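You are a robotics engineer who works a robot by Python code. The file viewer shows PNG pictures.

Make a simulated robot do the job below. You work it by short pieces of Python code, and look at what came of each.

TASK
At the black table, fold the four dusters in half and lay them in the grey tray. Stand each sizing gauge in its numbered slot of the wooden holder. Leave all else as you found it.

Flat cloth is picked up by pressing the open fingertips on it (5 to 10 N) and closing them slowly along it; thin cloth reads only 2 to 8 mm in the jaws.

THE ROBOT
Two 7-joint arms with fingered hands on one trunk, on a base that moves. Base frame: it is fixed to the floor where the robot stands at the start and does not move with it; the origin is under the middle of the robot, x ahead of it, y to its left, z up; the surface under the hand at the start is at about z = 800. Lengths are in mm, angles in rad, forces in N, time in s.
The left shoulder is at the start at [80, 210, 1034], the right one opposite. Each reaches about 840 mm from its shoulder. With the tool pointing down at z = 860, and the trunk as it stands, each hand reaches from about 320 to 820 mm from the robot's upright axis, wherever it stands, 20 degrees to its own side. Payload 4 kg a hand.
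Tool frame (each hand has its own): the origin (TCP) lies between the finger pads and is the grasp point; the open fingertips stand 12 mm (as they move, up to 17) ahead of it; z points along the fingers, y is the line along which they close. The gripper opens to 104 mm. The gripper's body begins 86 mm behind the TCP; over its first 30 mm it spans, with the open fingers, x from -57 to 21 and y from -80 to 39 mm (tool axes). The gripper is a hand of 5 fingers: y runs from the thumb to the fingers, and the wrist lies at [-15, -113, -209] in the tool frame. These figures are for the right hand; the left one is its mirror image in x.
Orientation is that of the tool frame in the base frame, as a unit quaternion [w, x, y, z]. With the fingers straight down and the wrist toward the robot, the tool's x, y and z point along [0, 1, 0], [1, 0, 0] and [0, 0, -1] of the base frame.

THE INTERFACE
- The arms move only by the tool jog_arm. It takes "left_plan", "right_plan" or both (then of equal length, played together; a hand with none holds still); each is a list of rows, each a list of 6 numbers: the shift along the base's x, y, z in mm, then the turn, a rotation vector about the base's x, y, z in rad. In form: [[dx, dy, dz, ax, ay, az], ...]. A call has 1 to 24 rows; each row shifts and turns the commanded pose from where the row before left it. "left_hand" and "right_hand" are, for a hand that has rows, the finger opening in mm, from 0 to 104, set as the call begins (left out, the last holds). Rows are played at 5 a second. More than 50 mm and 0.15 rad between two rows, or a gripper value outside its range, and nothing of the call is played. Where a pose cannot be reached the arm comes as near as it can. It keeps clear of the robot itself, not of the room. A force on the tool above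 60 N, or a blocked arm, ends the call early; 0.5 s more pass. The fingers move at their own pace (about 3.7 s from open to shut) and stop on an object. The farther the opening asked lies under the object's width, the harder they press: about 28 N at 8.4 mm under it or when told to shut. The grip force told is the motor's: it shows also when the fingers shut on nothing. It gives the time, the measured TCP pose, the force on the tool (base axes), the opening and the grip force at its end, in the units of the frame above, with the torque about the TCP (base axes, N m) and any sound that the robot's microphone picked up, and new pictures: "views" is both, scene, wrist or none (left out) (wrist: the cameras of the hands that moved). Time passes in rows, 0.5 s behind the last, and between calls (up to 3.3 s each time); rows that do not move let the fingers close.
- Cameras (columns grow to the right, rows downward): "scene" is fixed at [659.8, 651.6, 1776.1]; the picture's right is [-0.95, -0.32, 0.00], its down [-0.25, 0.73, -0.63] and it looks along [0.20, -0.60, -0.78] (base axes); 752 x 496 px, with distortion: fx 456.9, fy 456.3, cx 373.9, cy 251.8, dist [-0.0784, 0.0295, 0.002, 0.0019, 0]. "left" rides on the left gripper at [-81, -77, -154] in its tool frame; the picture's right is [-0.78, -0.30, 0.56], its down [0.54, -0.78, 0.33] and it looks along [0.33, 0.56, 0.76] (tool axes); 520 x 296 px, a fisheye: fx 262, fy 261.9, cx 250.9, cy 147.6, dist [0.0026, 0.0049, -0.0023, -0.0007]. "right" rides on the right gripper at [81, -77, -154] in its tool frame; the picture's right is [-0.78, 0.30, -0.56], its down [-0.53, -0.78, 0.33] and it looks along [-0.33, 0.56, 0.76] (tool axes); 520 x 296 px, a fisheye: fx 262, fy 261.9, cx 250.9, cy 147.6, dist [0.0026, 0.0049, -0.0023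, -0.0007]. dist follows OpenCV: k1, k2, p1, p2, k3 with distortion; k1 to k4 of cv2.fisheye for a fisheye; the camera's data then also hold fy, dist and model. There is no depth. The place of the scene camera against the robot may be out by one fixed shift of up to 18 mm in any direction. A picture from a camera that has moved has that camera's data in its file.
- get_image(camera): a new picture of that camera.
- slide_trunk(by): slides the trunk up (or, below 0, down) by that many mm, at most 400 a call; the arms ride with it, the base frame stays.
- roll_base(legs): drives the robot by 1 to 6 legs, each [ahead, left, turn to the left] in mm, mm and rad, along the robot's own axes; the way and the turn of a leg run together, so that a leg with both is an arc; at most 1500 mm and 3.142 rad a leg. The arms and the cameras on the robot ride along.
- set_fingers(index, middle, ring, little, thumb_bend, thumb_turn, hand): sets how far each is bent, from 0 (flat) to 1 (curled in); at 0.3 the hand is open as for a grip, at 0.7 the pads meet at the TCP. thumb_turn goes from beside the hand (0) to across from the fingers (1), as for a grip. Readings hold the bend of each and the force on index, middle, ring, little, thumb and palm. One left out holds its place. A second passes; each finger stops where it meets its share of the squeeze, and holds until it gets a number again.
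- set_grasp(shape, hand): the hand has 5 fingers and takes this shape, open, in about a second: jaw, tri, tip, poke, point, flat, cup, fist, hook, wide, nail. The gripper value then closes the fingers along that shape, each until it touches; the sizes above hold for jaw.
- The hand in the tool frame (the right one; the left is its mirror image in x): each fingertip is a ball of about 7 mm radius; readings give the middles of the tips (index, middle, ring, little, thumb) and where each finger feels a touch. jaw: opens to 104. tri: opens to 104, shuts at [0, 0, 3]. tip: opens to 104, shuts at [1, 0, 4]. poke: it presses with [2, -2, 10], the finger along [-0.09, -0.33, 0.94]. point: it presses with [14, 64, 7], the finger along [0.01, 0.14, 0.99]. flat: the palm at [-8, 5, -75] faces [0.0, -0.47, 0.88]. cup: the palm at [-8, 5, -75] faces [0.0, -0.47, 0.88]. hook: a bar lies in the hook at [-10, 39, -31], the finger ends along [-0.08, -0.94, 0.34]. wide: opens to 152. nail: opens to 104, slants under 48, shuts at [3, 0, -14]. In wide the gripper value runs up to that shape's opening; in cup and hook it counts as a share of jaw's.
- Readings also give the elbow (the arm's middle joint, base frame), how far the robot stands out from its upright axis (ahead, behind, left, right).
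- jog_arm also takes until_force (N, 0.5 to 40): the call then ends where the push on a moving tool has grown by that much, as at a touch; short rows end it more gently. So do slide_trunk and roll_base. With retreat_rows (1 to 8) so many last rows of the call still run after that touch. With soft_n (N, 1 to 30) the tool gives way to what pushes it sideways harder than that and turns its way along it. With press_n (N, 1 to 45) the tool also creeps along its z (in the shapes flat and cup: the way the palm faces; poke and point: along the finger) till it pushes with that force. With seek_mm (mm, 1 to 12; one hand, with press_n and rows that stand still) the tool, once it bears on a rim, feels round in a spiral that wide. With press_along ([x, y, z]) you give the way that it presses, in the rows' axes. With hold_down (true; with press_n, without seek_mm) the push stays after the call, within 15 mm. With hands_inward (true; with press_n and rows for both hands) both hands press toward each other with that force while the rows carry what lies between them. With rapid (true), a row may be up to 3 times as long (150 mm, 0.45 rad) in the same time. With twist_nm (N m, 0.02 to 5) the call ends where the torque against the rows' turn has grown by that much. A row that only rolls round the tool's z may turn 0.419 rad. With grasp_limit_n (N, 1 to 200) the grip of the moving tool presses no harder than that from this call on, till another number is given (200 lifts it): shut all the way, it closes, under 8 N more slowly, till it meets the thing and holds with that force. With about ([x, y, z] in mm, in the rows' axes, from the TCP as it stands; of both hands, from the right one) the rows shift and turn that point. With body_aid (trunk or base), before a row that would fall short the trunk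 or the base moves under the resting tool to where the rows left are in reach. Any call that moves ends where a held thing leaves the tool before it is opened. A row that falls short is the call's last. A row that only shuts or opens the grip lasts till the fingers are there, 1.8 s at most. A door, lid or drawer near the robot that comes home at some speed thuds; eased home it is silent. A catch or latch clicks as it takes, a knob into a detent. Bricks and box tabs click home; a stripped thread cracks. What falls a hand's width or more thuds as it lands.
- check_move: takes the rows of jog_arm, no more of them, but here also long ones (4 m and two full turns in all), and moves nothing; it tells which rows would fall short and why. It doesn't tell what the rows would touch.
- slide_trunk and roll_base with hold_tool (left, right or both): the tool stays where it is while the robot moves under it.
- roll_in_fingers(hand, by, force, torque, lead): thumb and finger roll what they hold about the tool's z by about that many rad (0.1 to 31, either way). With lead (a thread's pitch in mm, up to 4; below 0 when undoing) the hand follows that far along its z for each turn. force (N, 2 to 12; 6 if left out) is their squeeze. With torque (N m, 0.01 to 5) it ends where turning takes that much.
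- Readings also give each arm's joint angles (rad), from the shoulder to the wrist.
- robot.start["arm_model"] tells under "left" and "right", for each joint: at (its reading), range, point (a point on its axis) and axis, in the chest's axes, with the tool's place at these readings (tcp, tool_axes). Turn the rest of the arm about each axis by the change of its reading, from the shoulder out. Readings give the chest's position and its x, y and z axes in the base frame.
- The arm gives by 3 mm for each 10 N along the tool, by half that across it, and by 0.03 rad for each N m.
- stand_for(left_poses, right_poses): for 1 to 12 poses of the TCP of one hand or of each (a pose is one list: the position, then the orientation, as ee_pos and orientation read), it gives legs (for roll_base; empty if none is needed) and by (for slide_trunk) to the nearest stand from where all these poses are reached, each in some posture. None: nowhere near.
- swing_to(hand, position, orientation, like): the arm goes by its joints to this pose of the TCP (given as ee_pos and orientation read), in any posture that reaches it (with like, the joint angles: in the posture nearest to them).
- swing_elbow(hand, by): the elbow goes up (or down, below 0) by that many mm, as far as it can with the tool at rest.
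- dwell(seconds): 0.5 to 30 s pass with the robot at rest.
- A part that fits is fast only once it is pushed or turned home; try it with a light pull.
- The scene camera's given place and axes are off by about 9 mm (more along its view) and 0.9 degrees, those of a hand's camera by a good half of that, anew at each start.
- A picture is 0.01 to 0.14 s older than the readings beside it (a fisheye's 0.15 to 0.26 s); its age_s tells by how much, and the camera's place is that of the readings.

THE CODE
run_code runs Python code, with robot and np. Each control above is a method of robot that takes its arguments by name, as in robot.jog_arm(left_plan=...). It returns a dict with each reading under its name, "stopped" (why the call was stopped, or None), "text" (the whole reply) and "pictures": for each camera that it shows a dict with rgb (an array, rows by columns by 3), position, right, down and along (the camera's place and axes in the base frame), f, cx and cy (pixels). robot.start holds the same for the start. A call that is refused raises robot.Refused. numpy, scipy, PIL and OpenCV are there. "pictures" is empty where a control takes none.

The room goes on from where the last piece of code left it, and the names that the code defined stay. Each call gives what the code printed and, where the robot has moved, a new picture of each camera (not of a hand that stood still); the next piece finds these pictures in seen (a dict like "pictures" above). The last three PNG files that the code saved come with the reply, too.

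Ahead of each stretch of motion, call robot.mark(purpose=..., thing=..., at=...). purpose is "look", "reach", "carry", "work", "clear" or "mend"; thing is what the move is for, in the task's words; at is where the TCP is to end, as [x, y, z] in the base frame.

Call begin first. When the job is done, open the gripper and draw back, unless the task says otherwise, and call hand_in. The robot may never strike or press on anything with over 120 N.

Request:
begin()

```text
The code runs in /workdir/runs/start0.
clock: 0.0
left_ee_pos: [601.9, 55.5, 1027.5]
left_orientation: [-0.001, 0.707, 0.707, 0.0]
left_ft_force: [0.0, 0.0, 0.0]
left_wrist_torque: [0.0, 0.0, 0.0]
left_finger_gap: 103.8
left_grip_force: 0.0
left_shape: jaw
left_bend: [0.3, 0.3, 0.3, 0.3, 0.3, 0.97]
left_finger forces: [0.1, 0.1, 0.0, 0.0, 0.1, 0.1]
left_fingertips: [[-6.9, 57.8, 2.5], [11.1, 59.8, 3.3], [28.0, 60.7, 0.1], [43.7, 56.9, -18.7], [-0.2, -59.1, 2.0]]
left_joint angles: [-0.757, 1.59, 0.738, 1.189, -1.03, -1.71, -0.211]
left_elbow: [289.0, -6.0, 1025.0]
right_ee_pos: [468.5, -362.8, 1083.0]
right_orientation: [-0.002, 0.707, 0.707, 0.001]
right_ft_force: [0.0, 0.0, 0.0]
right_wrist_torque: [0.0, 0.0, 0.0]
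right_finger_gap: 103.8
right_grip_force: 0.0
right_shape: jaw
right_bend: [0.3, 0.3, 0.3, 0.3, 0.3, 0.97]
right_finger forces: [0.0, 0.0, 0.0, 0.0, 0.0, 0.0]
right_fingertips: [[5.3, 57.4, 4.0], [-11.0, 59.3, 3.8], [-28.5, 58.3, -0.2], [-42.7, 56.7, -18.9], [-0.2, -58.9, 2.4]]
right_joint angles: [1.183, 1.759, -0.738, 1.501, 1.478, -1.803, 0.335]
right_elbow: [180.0, -491.0, 1076.0]
trunk travel left (down, up): [-409.0, 431.0]
robot x, y, heading: [-2.9, 0.0, -0.001]
stands out: [680.0, 270.0, 300.0, 560.0]
chest position: [2.8, -1.7, 1034.0]
chest axes: [[1.0, 0.0001, -0.0027], [-0.0001, 1.0, 0.0016], [0.0027, -0.0016, 1.0]]
at 0 s; pictures: scene, right, left
```

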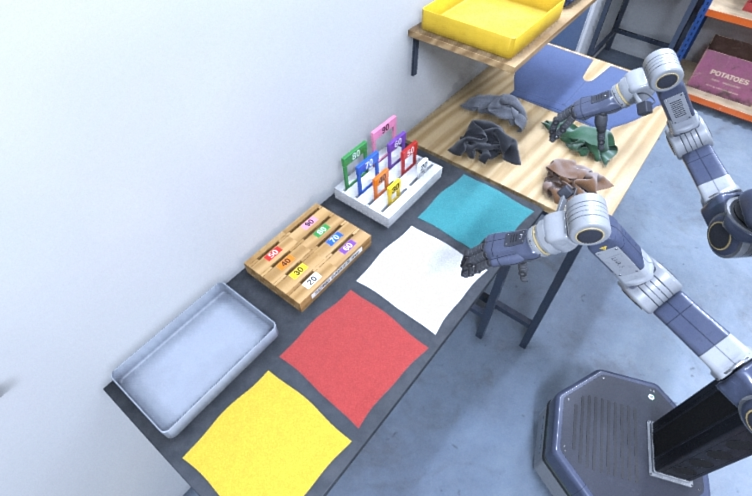

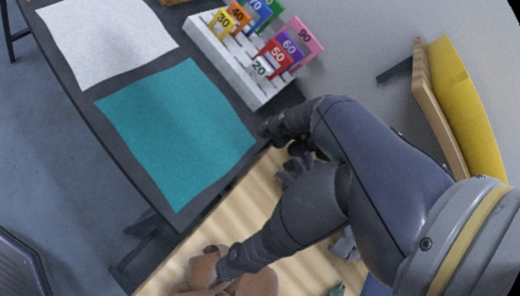

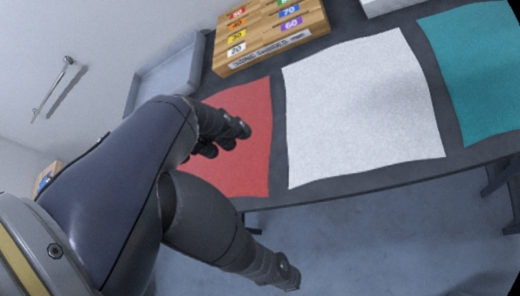

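```python
import numpy as np, cv2, os
from PIL import Image
print(os.getcwd())
s=robot.start
for k,v in s.items():
    if k not in('pictures','text'): print(k,':',v)
for c,p in s['pictures'].items():
    print(c,{k:(v if k!='rgb' else v.shape) for k,v in p.items()})
def big(rgb,name,box=None,sc=2):
    im=Image.fromarray(rgb)
    if box: im=im.crop(box)
    im=im.resize((int(im.width*sc),int(im.height*sc)),Image.BICUBIC); im.save(name)
big(s['pictures']['scene']['rgb'],'a.png',None,2.4)
big(s['pictures']['scene']['rgb'],'b.png',(230,100,460,320),6)
big(s['pictures']['right']['rgb'],'c.png',(150,0,350,130),6)
```

```text
/workdir/runs/start0
stopped : None
clock : 0.0
left_ee_pos : [601.9, 55.5, 1027.5]
left_orientation : [-0.001, 0.707, 0.707, 0.0]
left_ft_force : [0.0, 0.0, 0.0]
left_wrist_torque : [0.0, 0.0, 0.0]
left_finger_gap : 103.8
left_grip_force : 0.0
left_shape : jaw
left_bend : [0.3, 0.3, 0.3, 0.3, 0.3, 0.97]
left_finger forces : [0.1, 0.1, 0.0, 0.0, 0.1, 0.1]
left_fingertips : [[-6.9, 57.8, 2.5], [11.1, 59.8, 3.3], [28.0, 60.7, 0.1], [43.7, 56.9, -18.7], [-0.2, -59.1, 2.0]]
left_joint angles : [-0.757, 1.59, 0.738, 1.189, -1.03, -1.71, -0.211]
left_elbow : [289.0, -6.0, 1025.0]
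right_ee_pos : [468.5, -362.8, 1083.0]
right_orientation : [-0.002, 0.707, 0.707, 0.001]
right_ft_force : [0.0, 0.0, 0.0]
right_wrist_torque : [0.0, 0.0, 0.0]
right_finger_gap : 103.8
right_grip_force : 0.0
right_shape : jaw
right_bend : [0.3, 0.3, 0.3, 0.3, 0.3, 0.97]
right_finger forces : [0.0, 0.0, 0.0, 0.0, 0.0, 0.0]
right_fingertips : [[5.3, 57.4, 4.0], [-11.0, 59.3, 3.8], [-28.5, 58.3, -0.2], [-42.7, 56.7, -18.9], [-0.2, -58.9, 2.4]]
right_joint angles : [1.183, 1.759, -0.738, 1.501, 1.478, -1.803, 0.335]
right_elbow : [180.0, -491.0, 1076.0]
trunk travel left (down, up) : [-409.0, 431.0]
robot x, y, heading : [-2.9, 0.0, -0.001]
stands out : [680.0, 270.0, 300.0, 560.0]
chest position : [2.8, -1.7, 1034.0]
chest axes : [[1.0, 0.0001, -0.0027], [-0.0001, 1.0, 0.0016], [0.0027, -0.0016, 1.0]]
arm_model : {'left': {'at': [-0.75817, 1.58982, 0.7374, 1.18944, -1.0294, -1.7099, -0.21049], 'range': [[-1.8675, 1.8675], [-1.15192, 2.16421], [-2.56563, 2.56563], [0.03491, 2.56563], [-2.86234, 2.86234], [-2.00713, 2.00713], [-3.00197, 3.00197]], 'point': [[77.0, 211.8, 70.0], [77.2, 211.7, 0.0], [142.5, 149.8, 1.9], [286.0, -4.5, -8.2], [341.9, 31.8, 63.6], [482.3, 74.1, 205.5], [524.6, 74.0, 149.7]], 'axis': [[-0.0027, 0.0016, 1.0], [-0.6876, -0.726, -0.0007], [-0.7259, 0.6875, -0.0221], [-0.5201, -0.5275, 0.6717], [-0.688, -0.2073, -0.6955], [0.1658, -0.9779, 0.1275], [-0.6043, 0.0014, 0.7968]], 'slides': [False, False, False, False, False, False, False], 'tcp': [596.4, 58.8, -3.3], 'tool_axes': [[0.0007, 1.0, -0.0013], [1.0, -0.0007, 0.0031], [0.0031, -0.0013, -1.0]]}, 'right': {'at': [1.18386, 1.75859, -0.73862, 1.50168, 1.47899, -1.80205, 0.33458], 'range': [[-1.8675, 1.8675], [-1.15192, 2.16421], [-2.56563, 2.56563], [0.03491, 2.56563], [-2.86234, 2.86234], [-2.00713,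 2.00713], [-3.00197, 3.00197]], 'point': [[77.0, -208.2, 70.6], [77.2, -208.3, 0.6], [110.5, -290.2, 17.7], [176.9, -488.8, 42.8], [227.3, -439.5, 111.0], [348.4, -374.3, 261.6], [390.8, -374.3, 205.9]], 'axis': [[0.0027, -0.0016, -1.0], [-0.926, -0.3774, -0.0019], [0.3703, -0.9095, 0.1891], [-0.7339, -0.1616, 0.6598], [0.5937, 0.3193, 0.7386], [0.2613, -0.9446, 0.1983], [0.6047, 0.0001, -0.7965]], 'slides': [False, False, False, False, False, False, False], 'tcp': [462.6, -359.3, 52.8], 'tool_axes': [[0.0001, 1.0, 0.0002], [1.0, -0.0001, 0.0036], [0.0036, 0.0002, -1.0]]}}
scene {'position': array([ 659.8,  651.6, 1776.1]), 'right': array([-0.9464, -0.3229,  0.    ]), 'down': array([-0.2505,  0.7343, -0.6309]), 'along': array([ 0.2037, -0.5971, -0.7759]), 'f': 456.9, 'cx': 373.9, 'cy': 251.8, 'fy': 456.3, 'dist': array([-0.0784,  0.0295,  0.002 ,  0.0019,  0.    ]), 'model': 'radial', 'age_s': 0.08, 'rgb': (496, 752, 3)}
right {'position': array([ 392. , -282.4, 1237.7]), 'right': array([ 0.2972, -0.7785,  0.5529]), 'down': array([-0.7787, -0.5327, -0.3315]), 'along': array([ 0.5526, -0.332 , -0.7645]), 'f': 262.0, 'cx': 250.9, 'cy': 147.6, 'fy': 261.9, 'dist': array([ 0.0026,  0.0049, -0.0023, -0.0007]), 'model': 'fisheye', 'age_s': 0.211, 'rgb': (296, 520, 3)}
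left {'position': array([ 525. ,  -25.9, 1181.2]), 'right': array([-0.2998, -0.7744, -0.5571]), 'down': array([-0.7772,  0.5369, -0.3281]), 'along': array([ 0.5532,  0.3347, -0.7629]), 'f': 262.0, 'cx': 250.9, 'cy': 147.6, 'fy': 261.9, 'dist': array([ 0.0026,  0.0049, -0.0023, -0.0007]), 'model': 'fisheye', 'age_s': 0.226, 'rgb': (296, 520, 3)}
at 0 s; pictures: a.png, b.png, c.png
```

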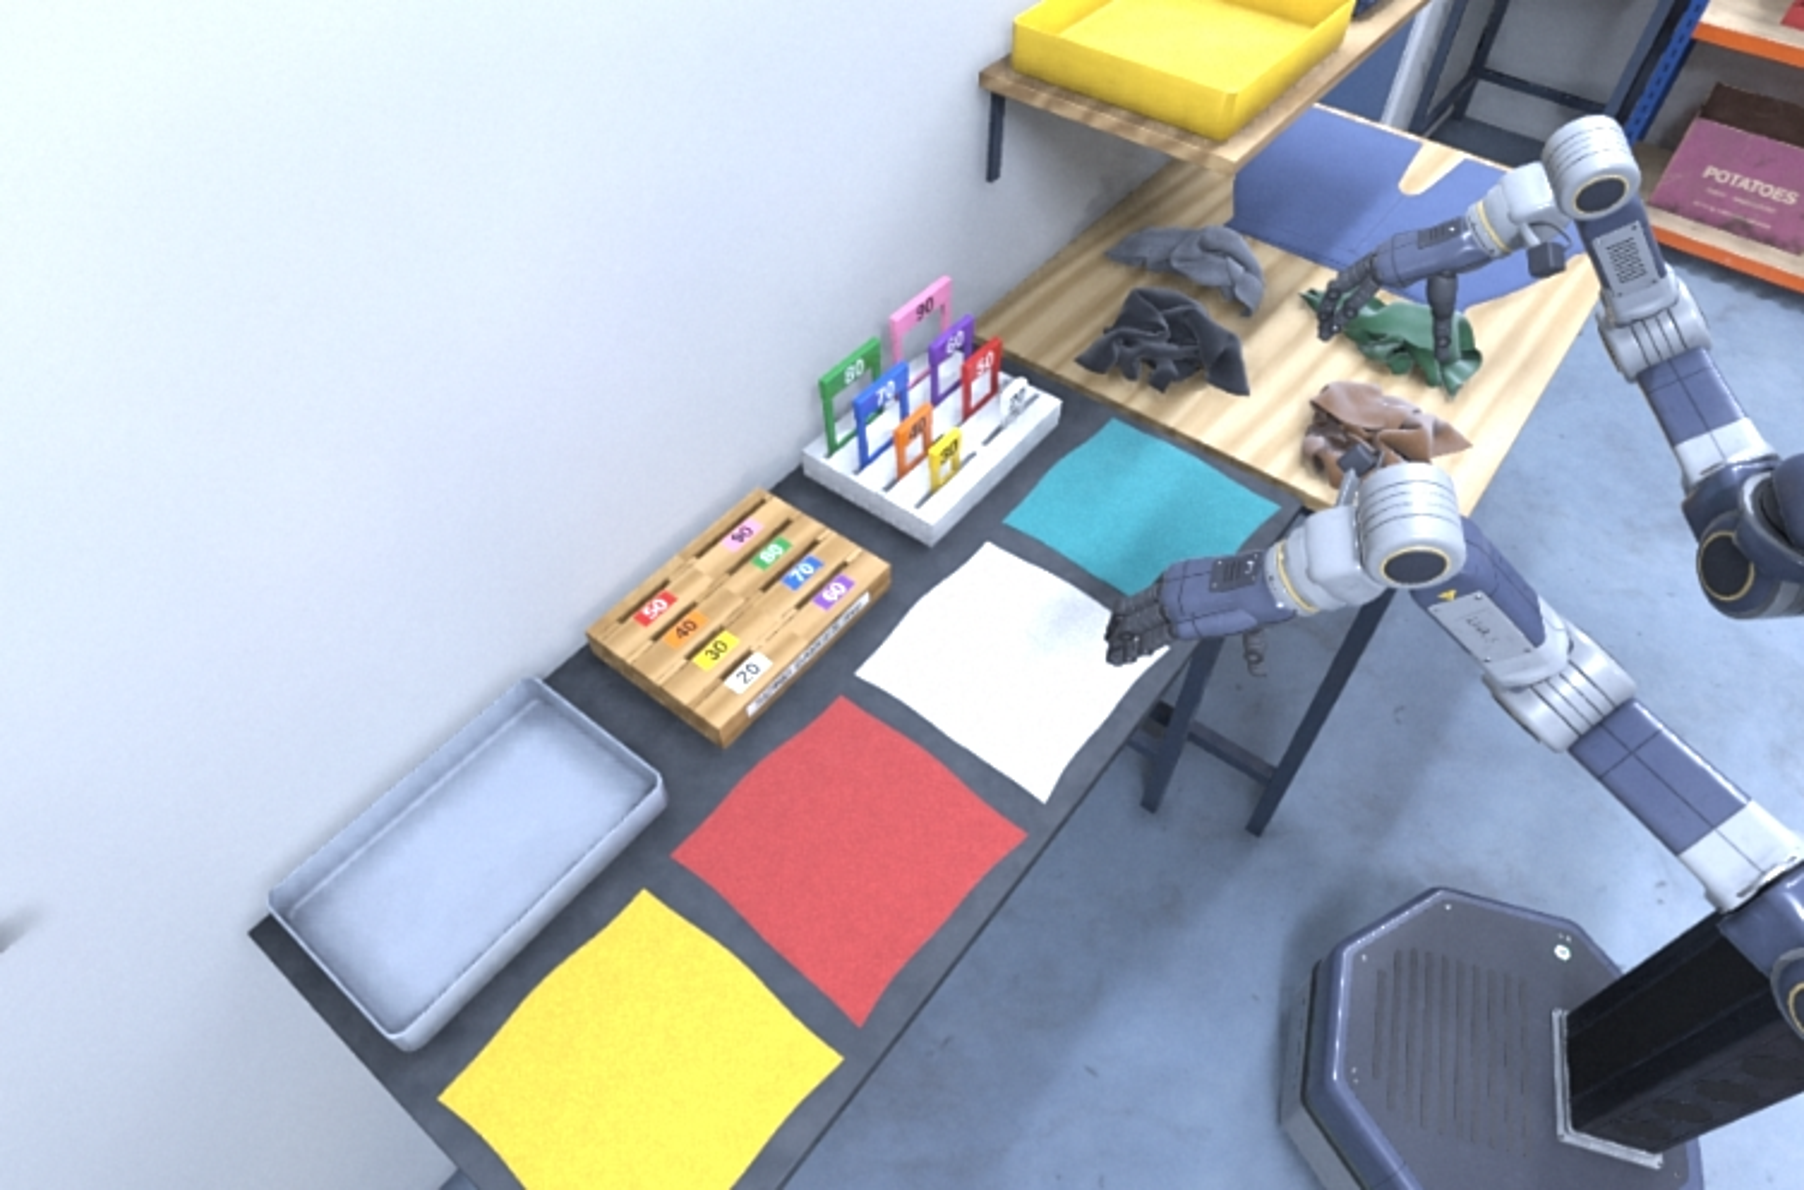

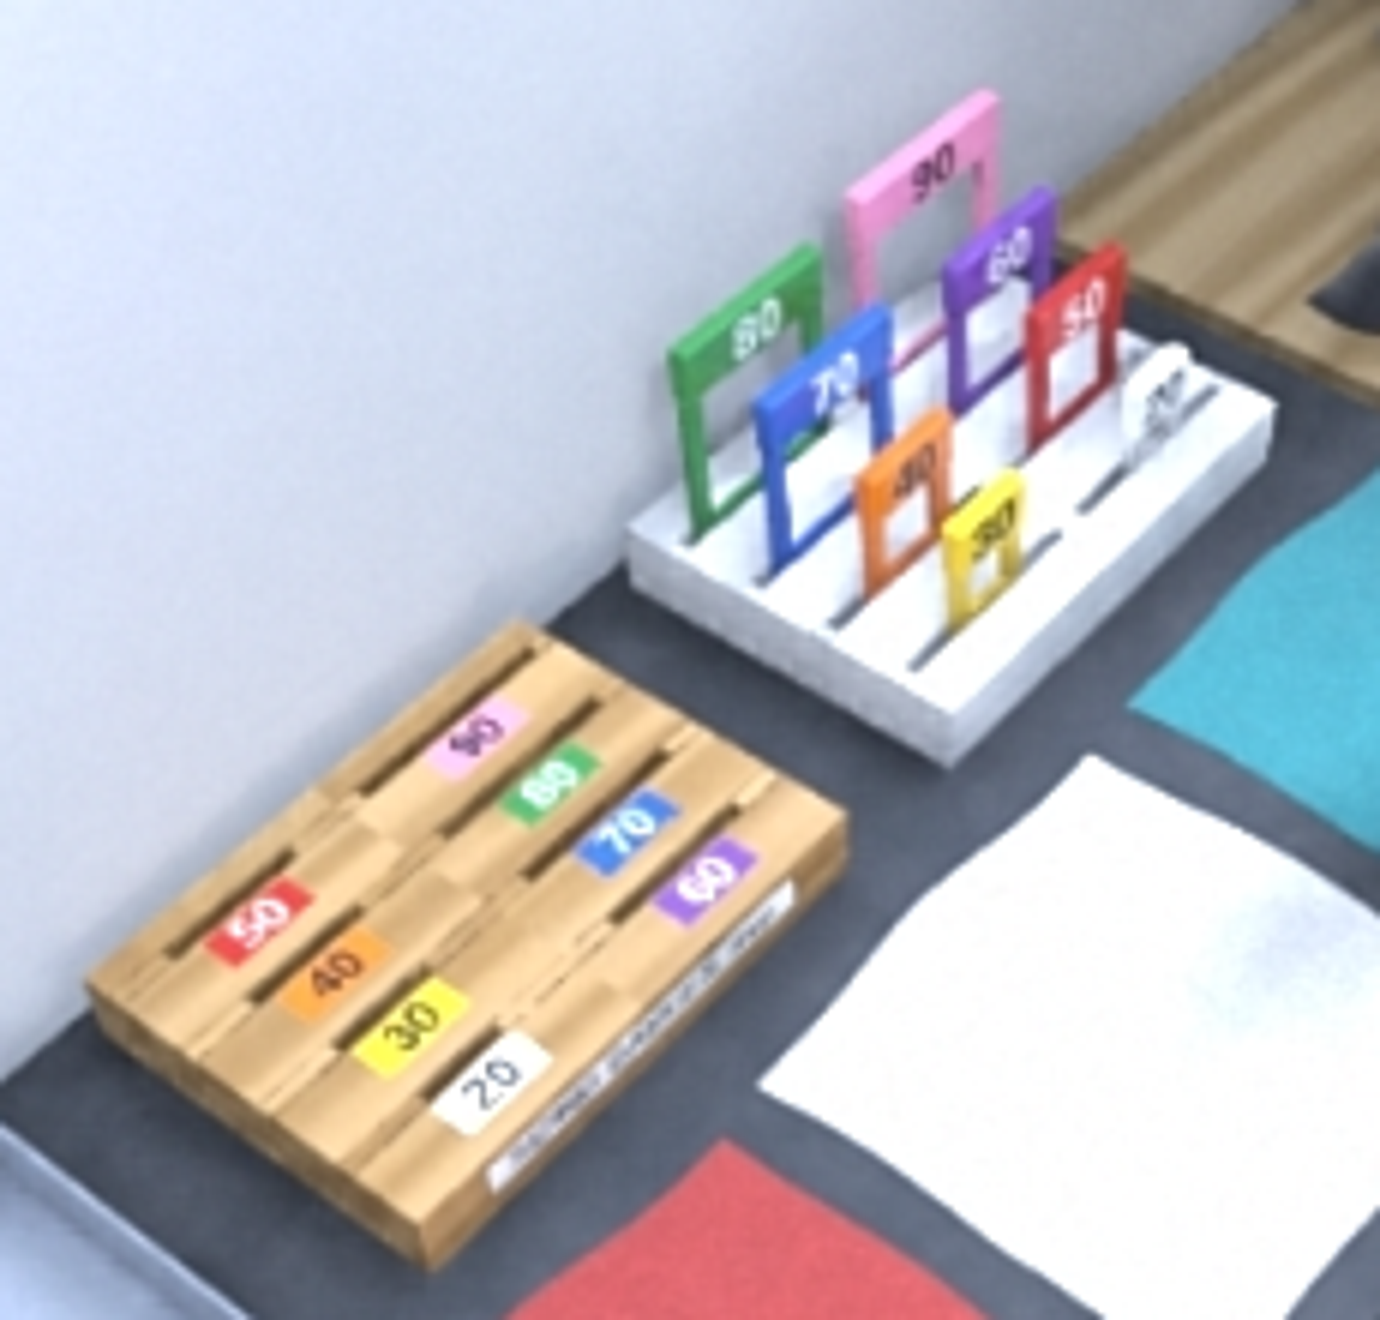

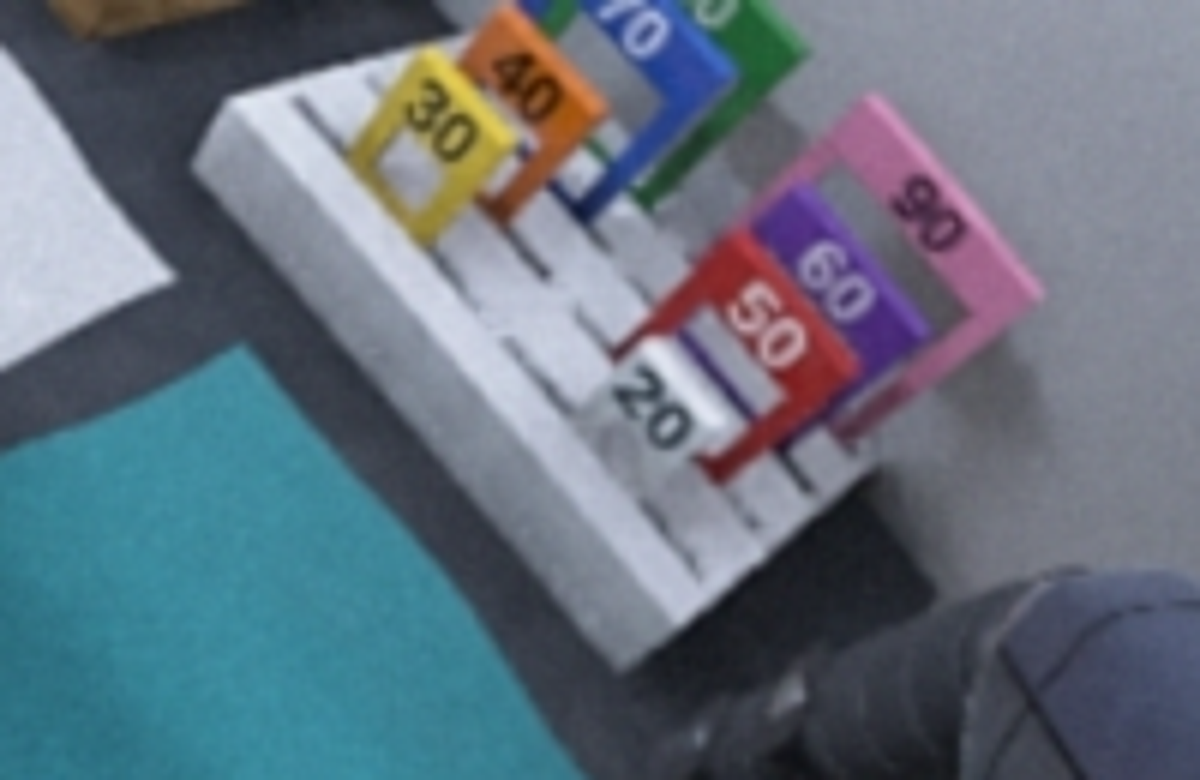

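```python
from scipy.spatial.transform import Rotation as Rot
from scipy.optimize import least_squares
from PIL import ImageDraw
def camR(c): 
    R=np.array([c['right'],c['down'],c['along']],float)
    u,_,vt=np.linalg.svd(R); return u@vt
def proj(c,P):
    P=np.atleast_2d(np.asarray(P,float)); q=(P-c['position'])@camR(c).T
    d=c['dist']
    if c['model']=='fisheye':
        r=np.hypot(q[:,0],q[:,1]); th=np.arctan2(r,q[:,2])
        td=th*(1+d[0]*th**2+d[1]*th**4+d[2]*th**6+d[3]*th**8)
        k=td/np.maximum(r,1e-9); x=q[:,0]*k; y=q[:,1]*k
    else:
        a=q[:,0]/q[:,2]; b=q[:,1]/q[:,2]; r2=a*a+b*b
        k=1+d[0]*r2+d[1]*r2**2+d[4]*r2**3
        x=a*k+2*d[2]*a*b+d[3]*(r2+2*a*a); y=b*k+d[2]*(r2+2*b*b)+2*d[3]*a*b
    return np.c_[c['f']*x+c['cx'],c['fy']*y+c['cy']]
def ray(c,uv):
    uv=np.atleast_2d(np.asarray(uv,float)); K=np.array([[c['f'],0,c['cx']],[0,c['fy'],c['cy']],[0,0,1]])
    if c['model']=='fisheye':
        x=(uv[:,0]-c['cx'])/c['f']; y=(uv[:,1]-c['cy'])/c['fy']; td=np.hypot(x,y); th=td.copy(); d=c['dist']
        for _ in range(20): th=td/(1+d[0]*th**2+d[1]*th**4+d[2]*th**6+d[3]*th**8)
        k=np.sin(th)/np.maximum(td,1e-9); q=np.c_[x*k,y*k,np.cos(th)]
    else:
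        n=cv2.undistortPointsIter(uv.reshape(-1,1,2),K,np.array(c['dist'],float),None,None,(cv2.TERM_CRITERIA_COUNT,50,0)).reshape(-1,2)
        q=np.c_[n,np.ones(len(n))]; q/=np.linalg.norm(q,axis=1)[:,None]
    return q@camR(c)
def onz(c,uv,z):
    r=ray(c,uv); t=(z-c['position'][2])/r[:,2]; return c['position']+r*t[:,None]
def tri(obs):
    A=np.zeros((3,3)); b=np.zeros(3)
    for c,uv in obs:
        r=ray(c,uv)[0]; M=np.eye(3)-np.outer(r,r); A+=M; b+=M@c['position']
    P=np.linalg.solve(A,b); return P,[np.round(proj(c,P)[0]-uv,1) for c,uv in obs]
def ortho(c,z,xr,yr,res=1.0,name=None,grid=50):
    # picture: up = +x, left = +y
    xs=np.arange(xr[1],xr[0],-res); ys=np.arange(yr[1],yr[0],-res)
    X,Y=np.meshgrid(xs,ys,indexing='ij'); P=np.c_[X.ravel(),Y.ravel(),np.full(X.size,z)]
    uv=proj(c,P).astype(np.float32)
    im=cv2.remap(c['rgb'],uv[:,0].reshape(X.shape),uv[:,1].reshape(X.shape),cv2.INTER_CUBIC)
    if name:
        I=Image.fromarray(im); D=ImageDraw.Draw(I,'RGBA')
        if grid:
          for x in np.arange(np.ceil(xr[0]/grid)*grid,xr[1],grid):
            v=(xr[1]-x)/res; D.line([(0,v),(I.width,v)],fill=(0,255,0,70)); D.text((2,v),str(int(x)),fill=(255,0,255,255))
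          for y in np.arange(np.ceil(yr[0]/grid)*grid,yr[1],grid):
            u=(yr[1]-y)/res; D.line([(u,0),(u,I.height)],fill=(0,255,0,70)); D.text((u+2,2),str(int(y)),fill=(255,0,255,255))
        I.save(name)
    return im
P0=s['pictures']
ortho(P0['scene'],800,(400,1250),(-400,1000),0.8,'a.png')
ortho(P0['left'],800,(400,1250),(-400,1000),0.8,'b.png')
ortho(P0['right'],800,(400,1250),(-400,1000),0.8,'c.png')
```

```text
at 0 s; pictures: a.png, b.png, c.png
```

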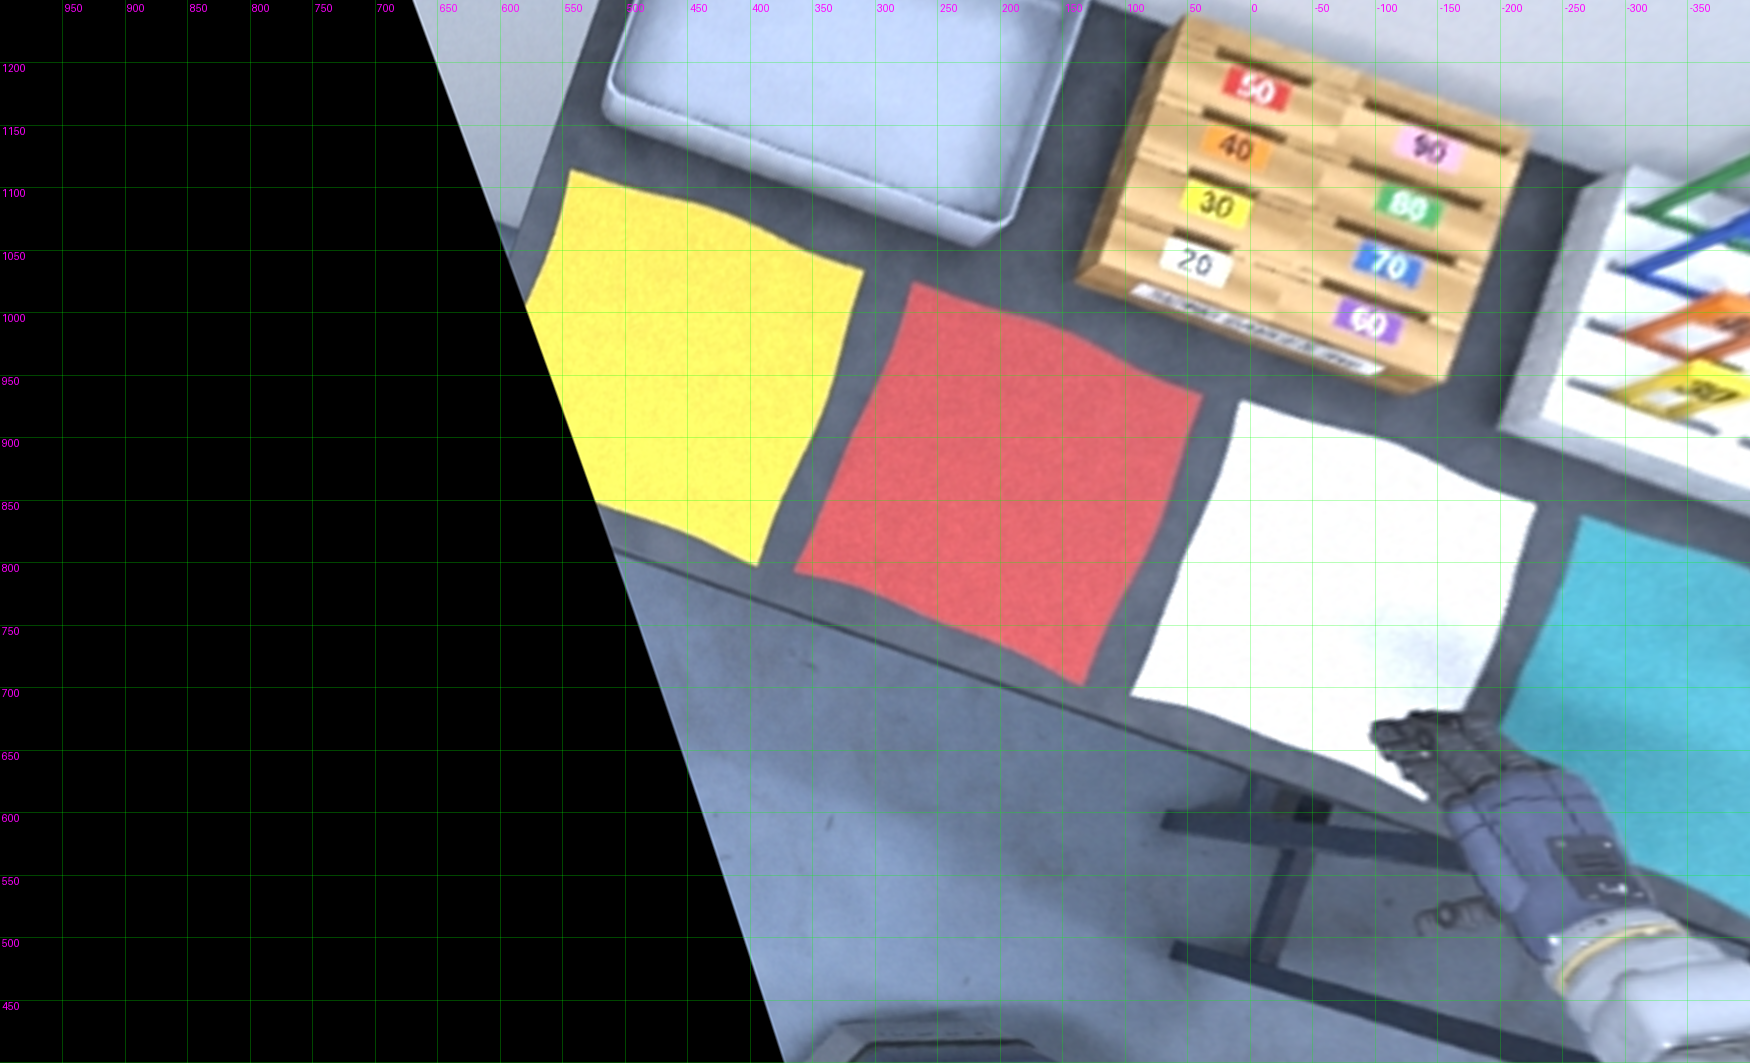

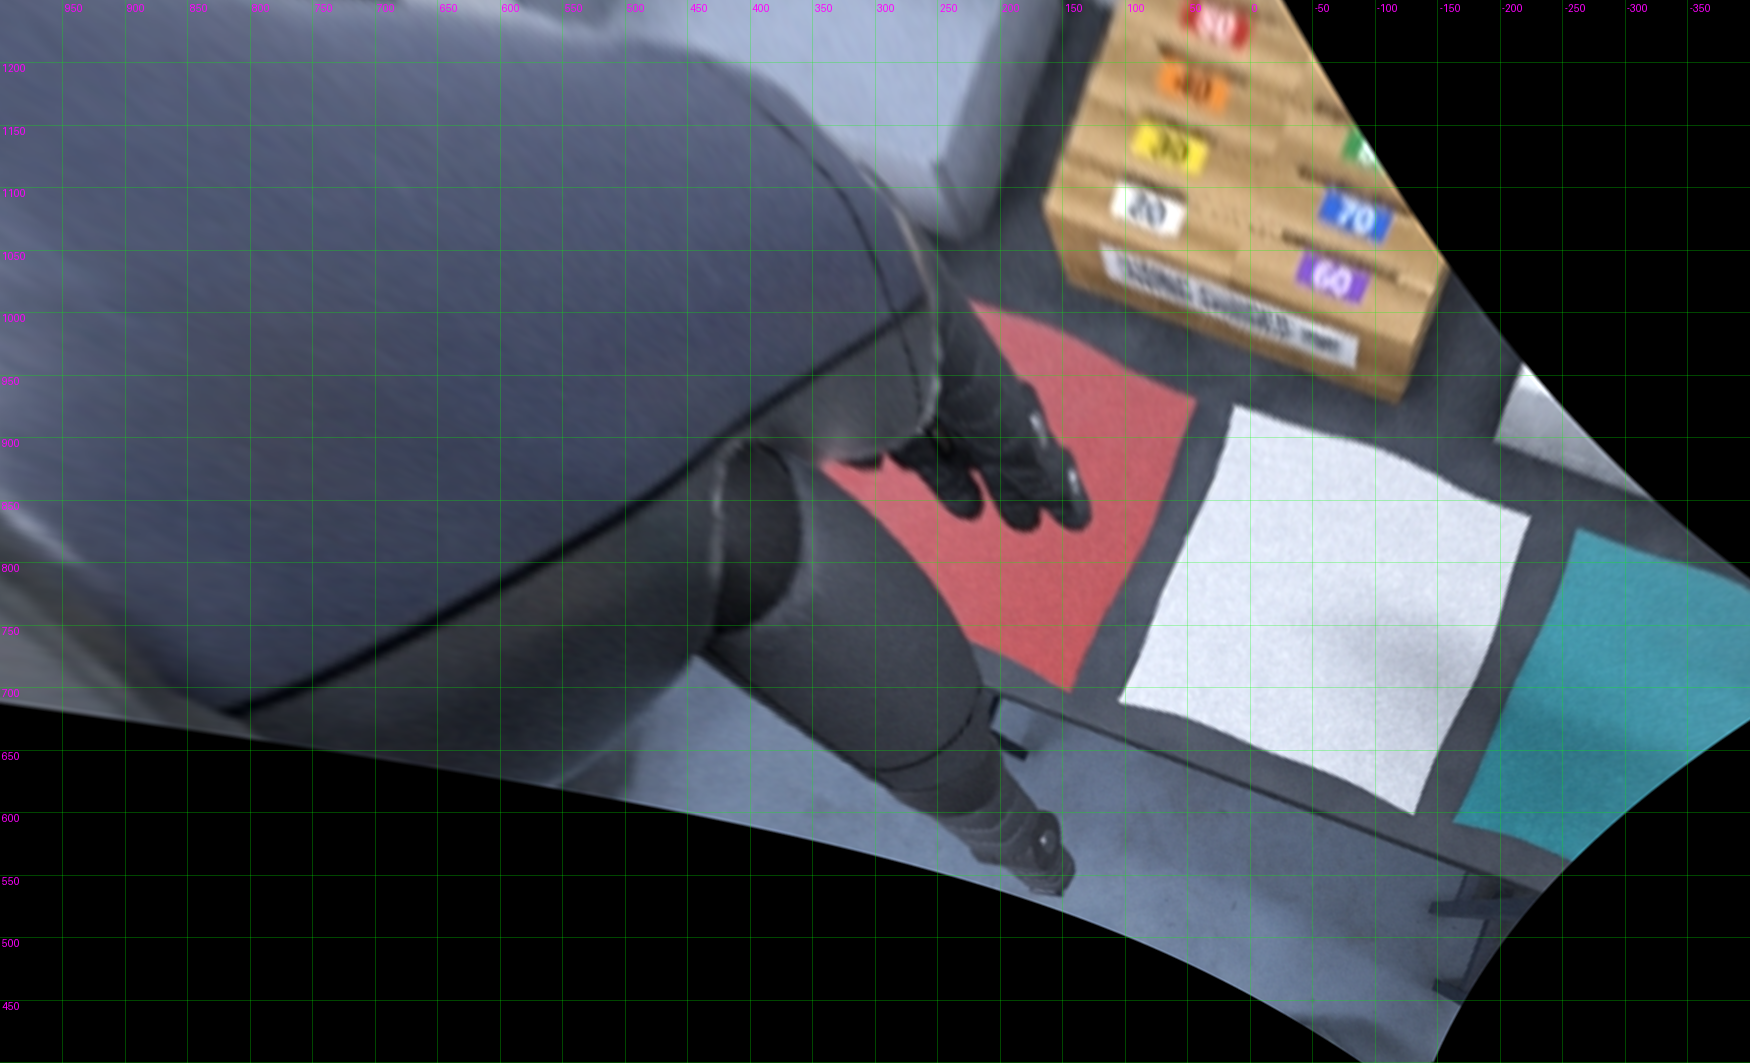

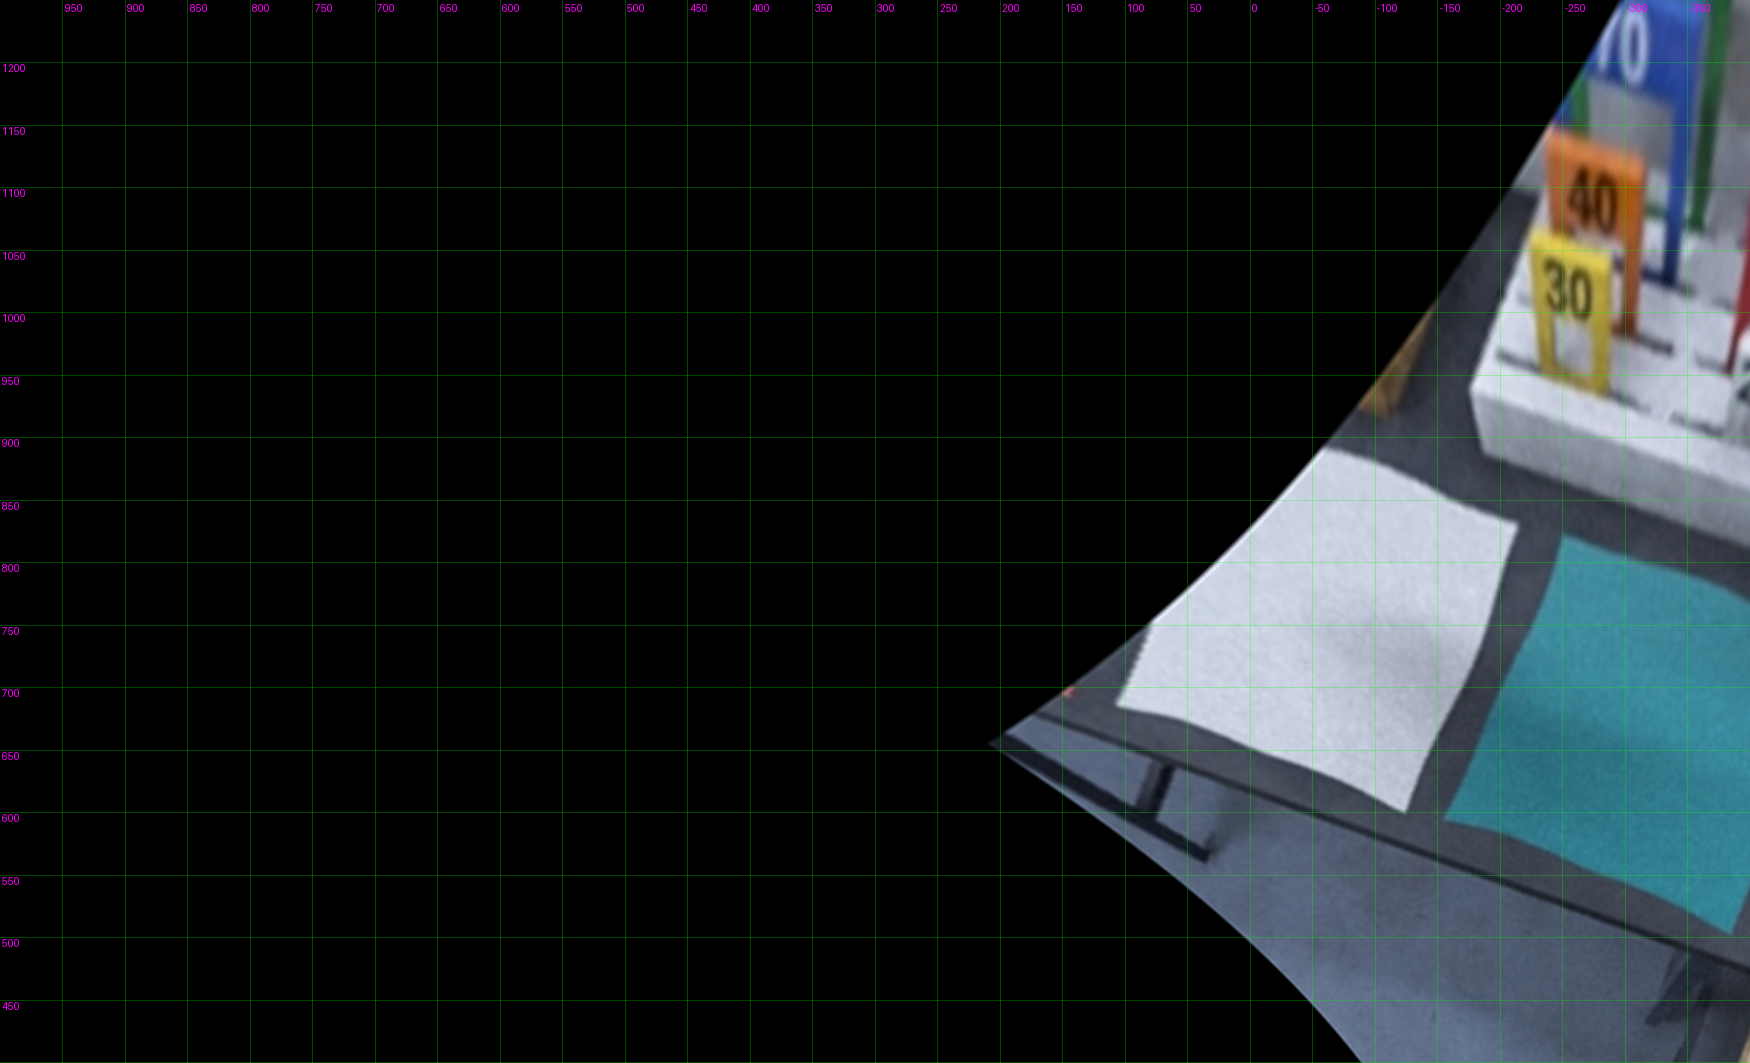

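```python
def grab(cam,n=4):
    ps=[robot.get_image(camera=cam)['pictures'][cam] for _ in range(n)]
    c=dict(ps[-1]); c['rgb']=np.clip(np.mean([p['rgb'].astype(float) for p in ps],0)+.5,0,255).astype(np.uint8); return c
r=robot.get_image(camera='scene'); print(r.keys()); print(r['text'])
S0=grab('scene',6); L0=grab('left',6); R0=grab('right',6)
print(np.abs(S0['rgb'].astype(float)-P0['scene']['rgb']).mean())
TH=np.radians(-19.3)
def Rz(a): return Rot.from_rotvec([0,0,a]).as_matrix()
RT=Rz(TH)
def T2B(p): return np.asarray(p,float)@RT.T
def B2T(p): return np.asarray(p,float)@RT
def orthoT(c,z,xr,yr,res=1.0,name=None,grid=50):
    c2=dict(c); 
    for k in('position','right','down','along'): c2[k]=B2T(c[k])
    return ortho(c2,z,xr,yr,res,name,grid)
orthoT(S0,800,(400,1250),(-500,1000),0.85,'a.png')
big(S0['rgb'],'b.png',(400,0,752,400),4)
big(L0['rgb'],'c.png',None,3)
```

```text
dict_keys(['stopped', 'text', 'taken', 'pictures'])
taken
0.871682681308625
at 0 s; pictures: a.png, b.png, c.png
```

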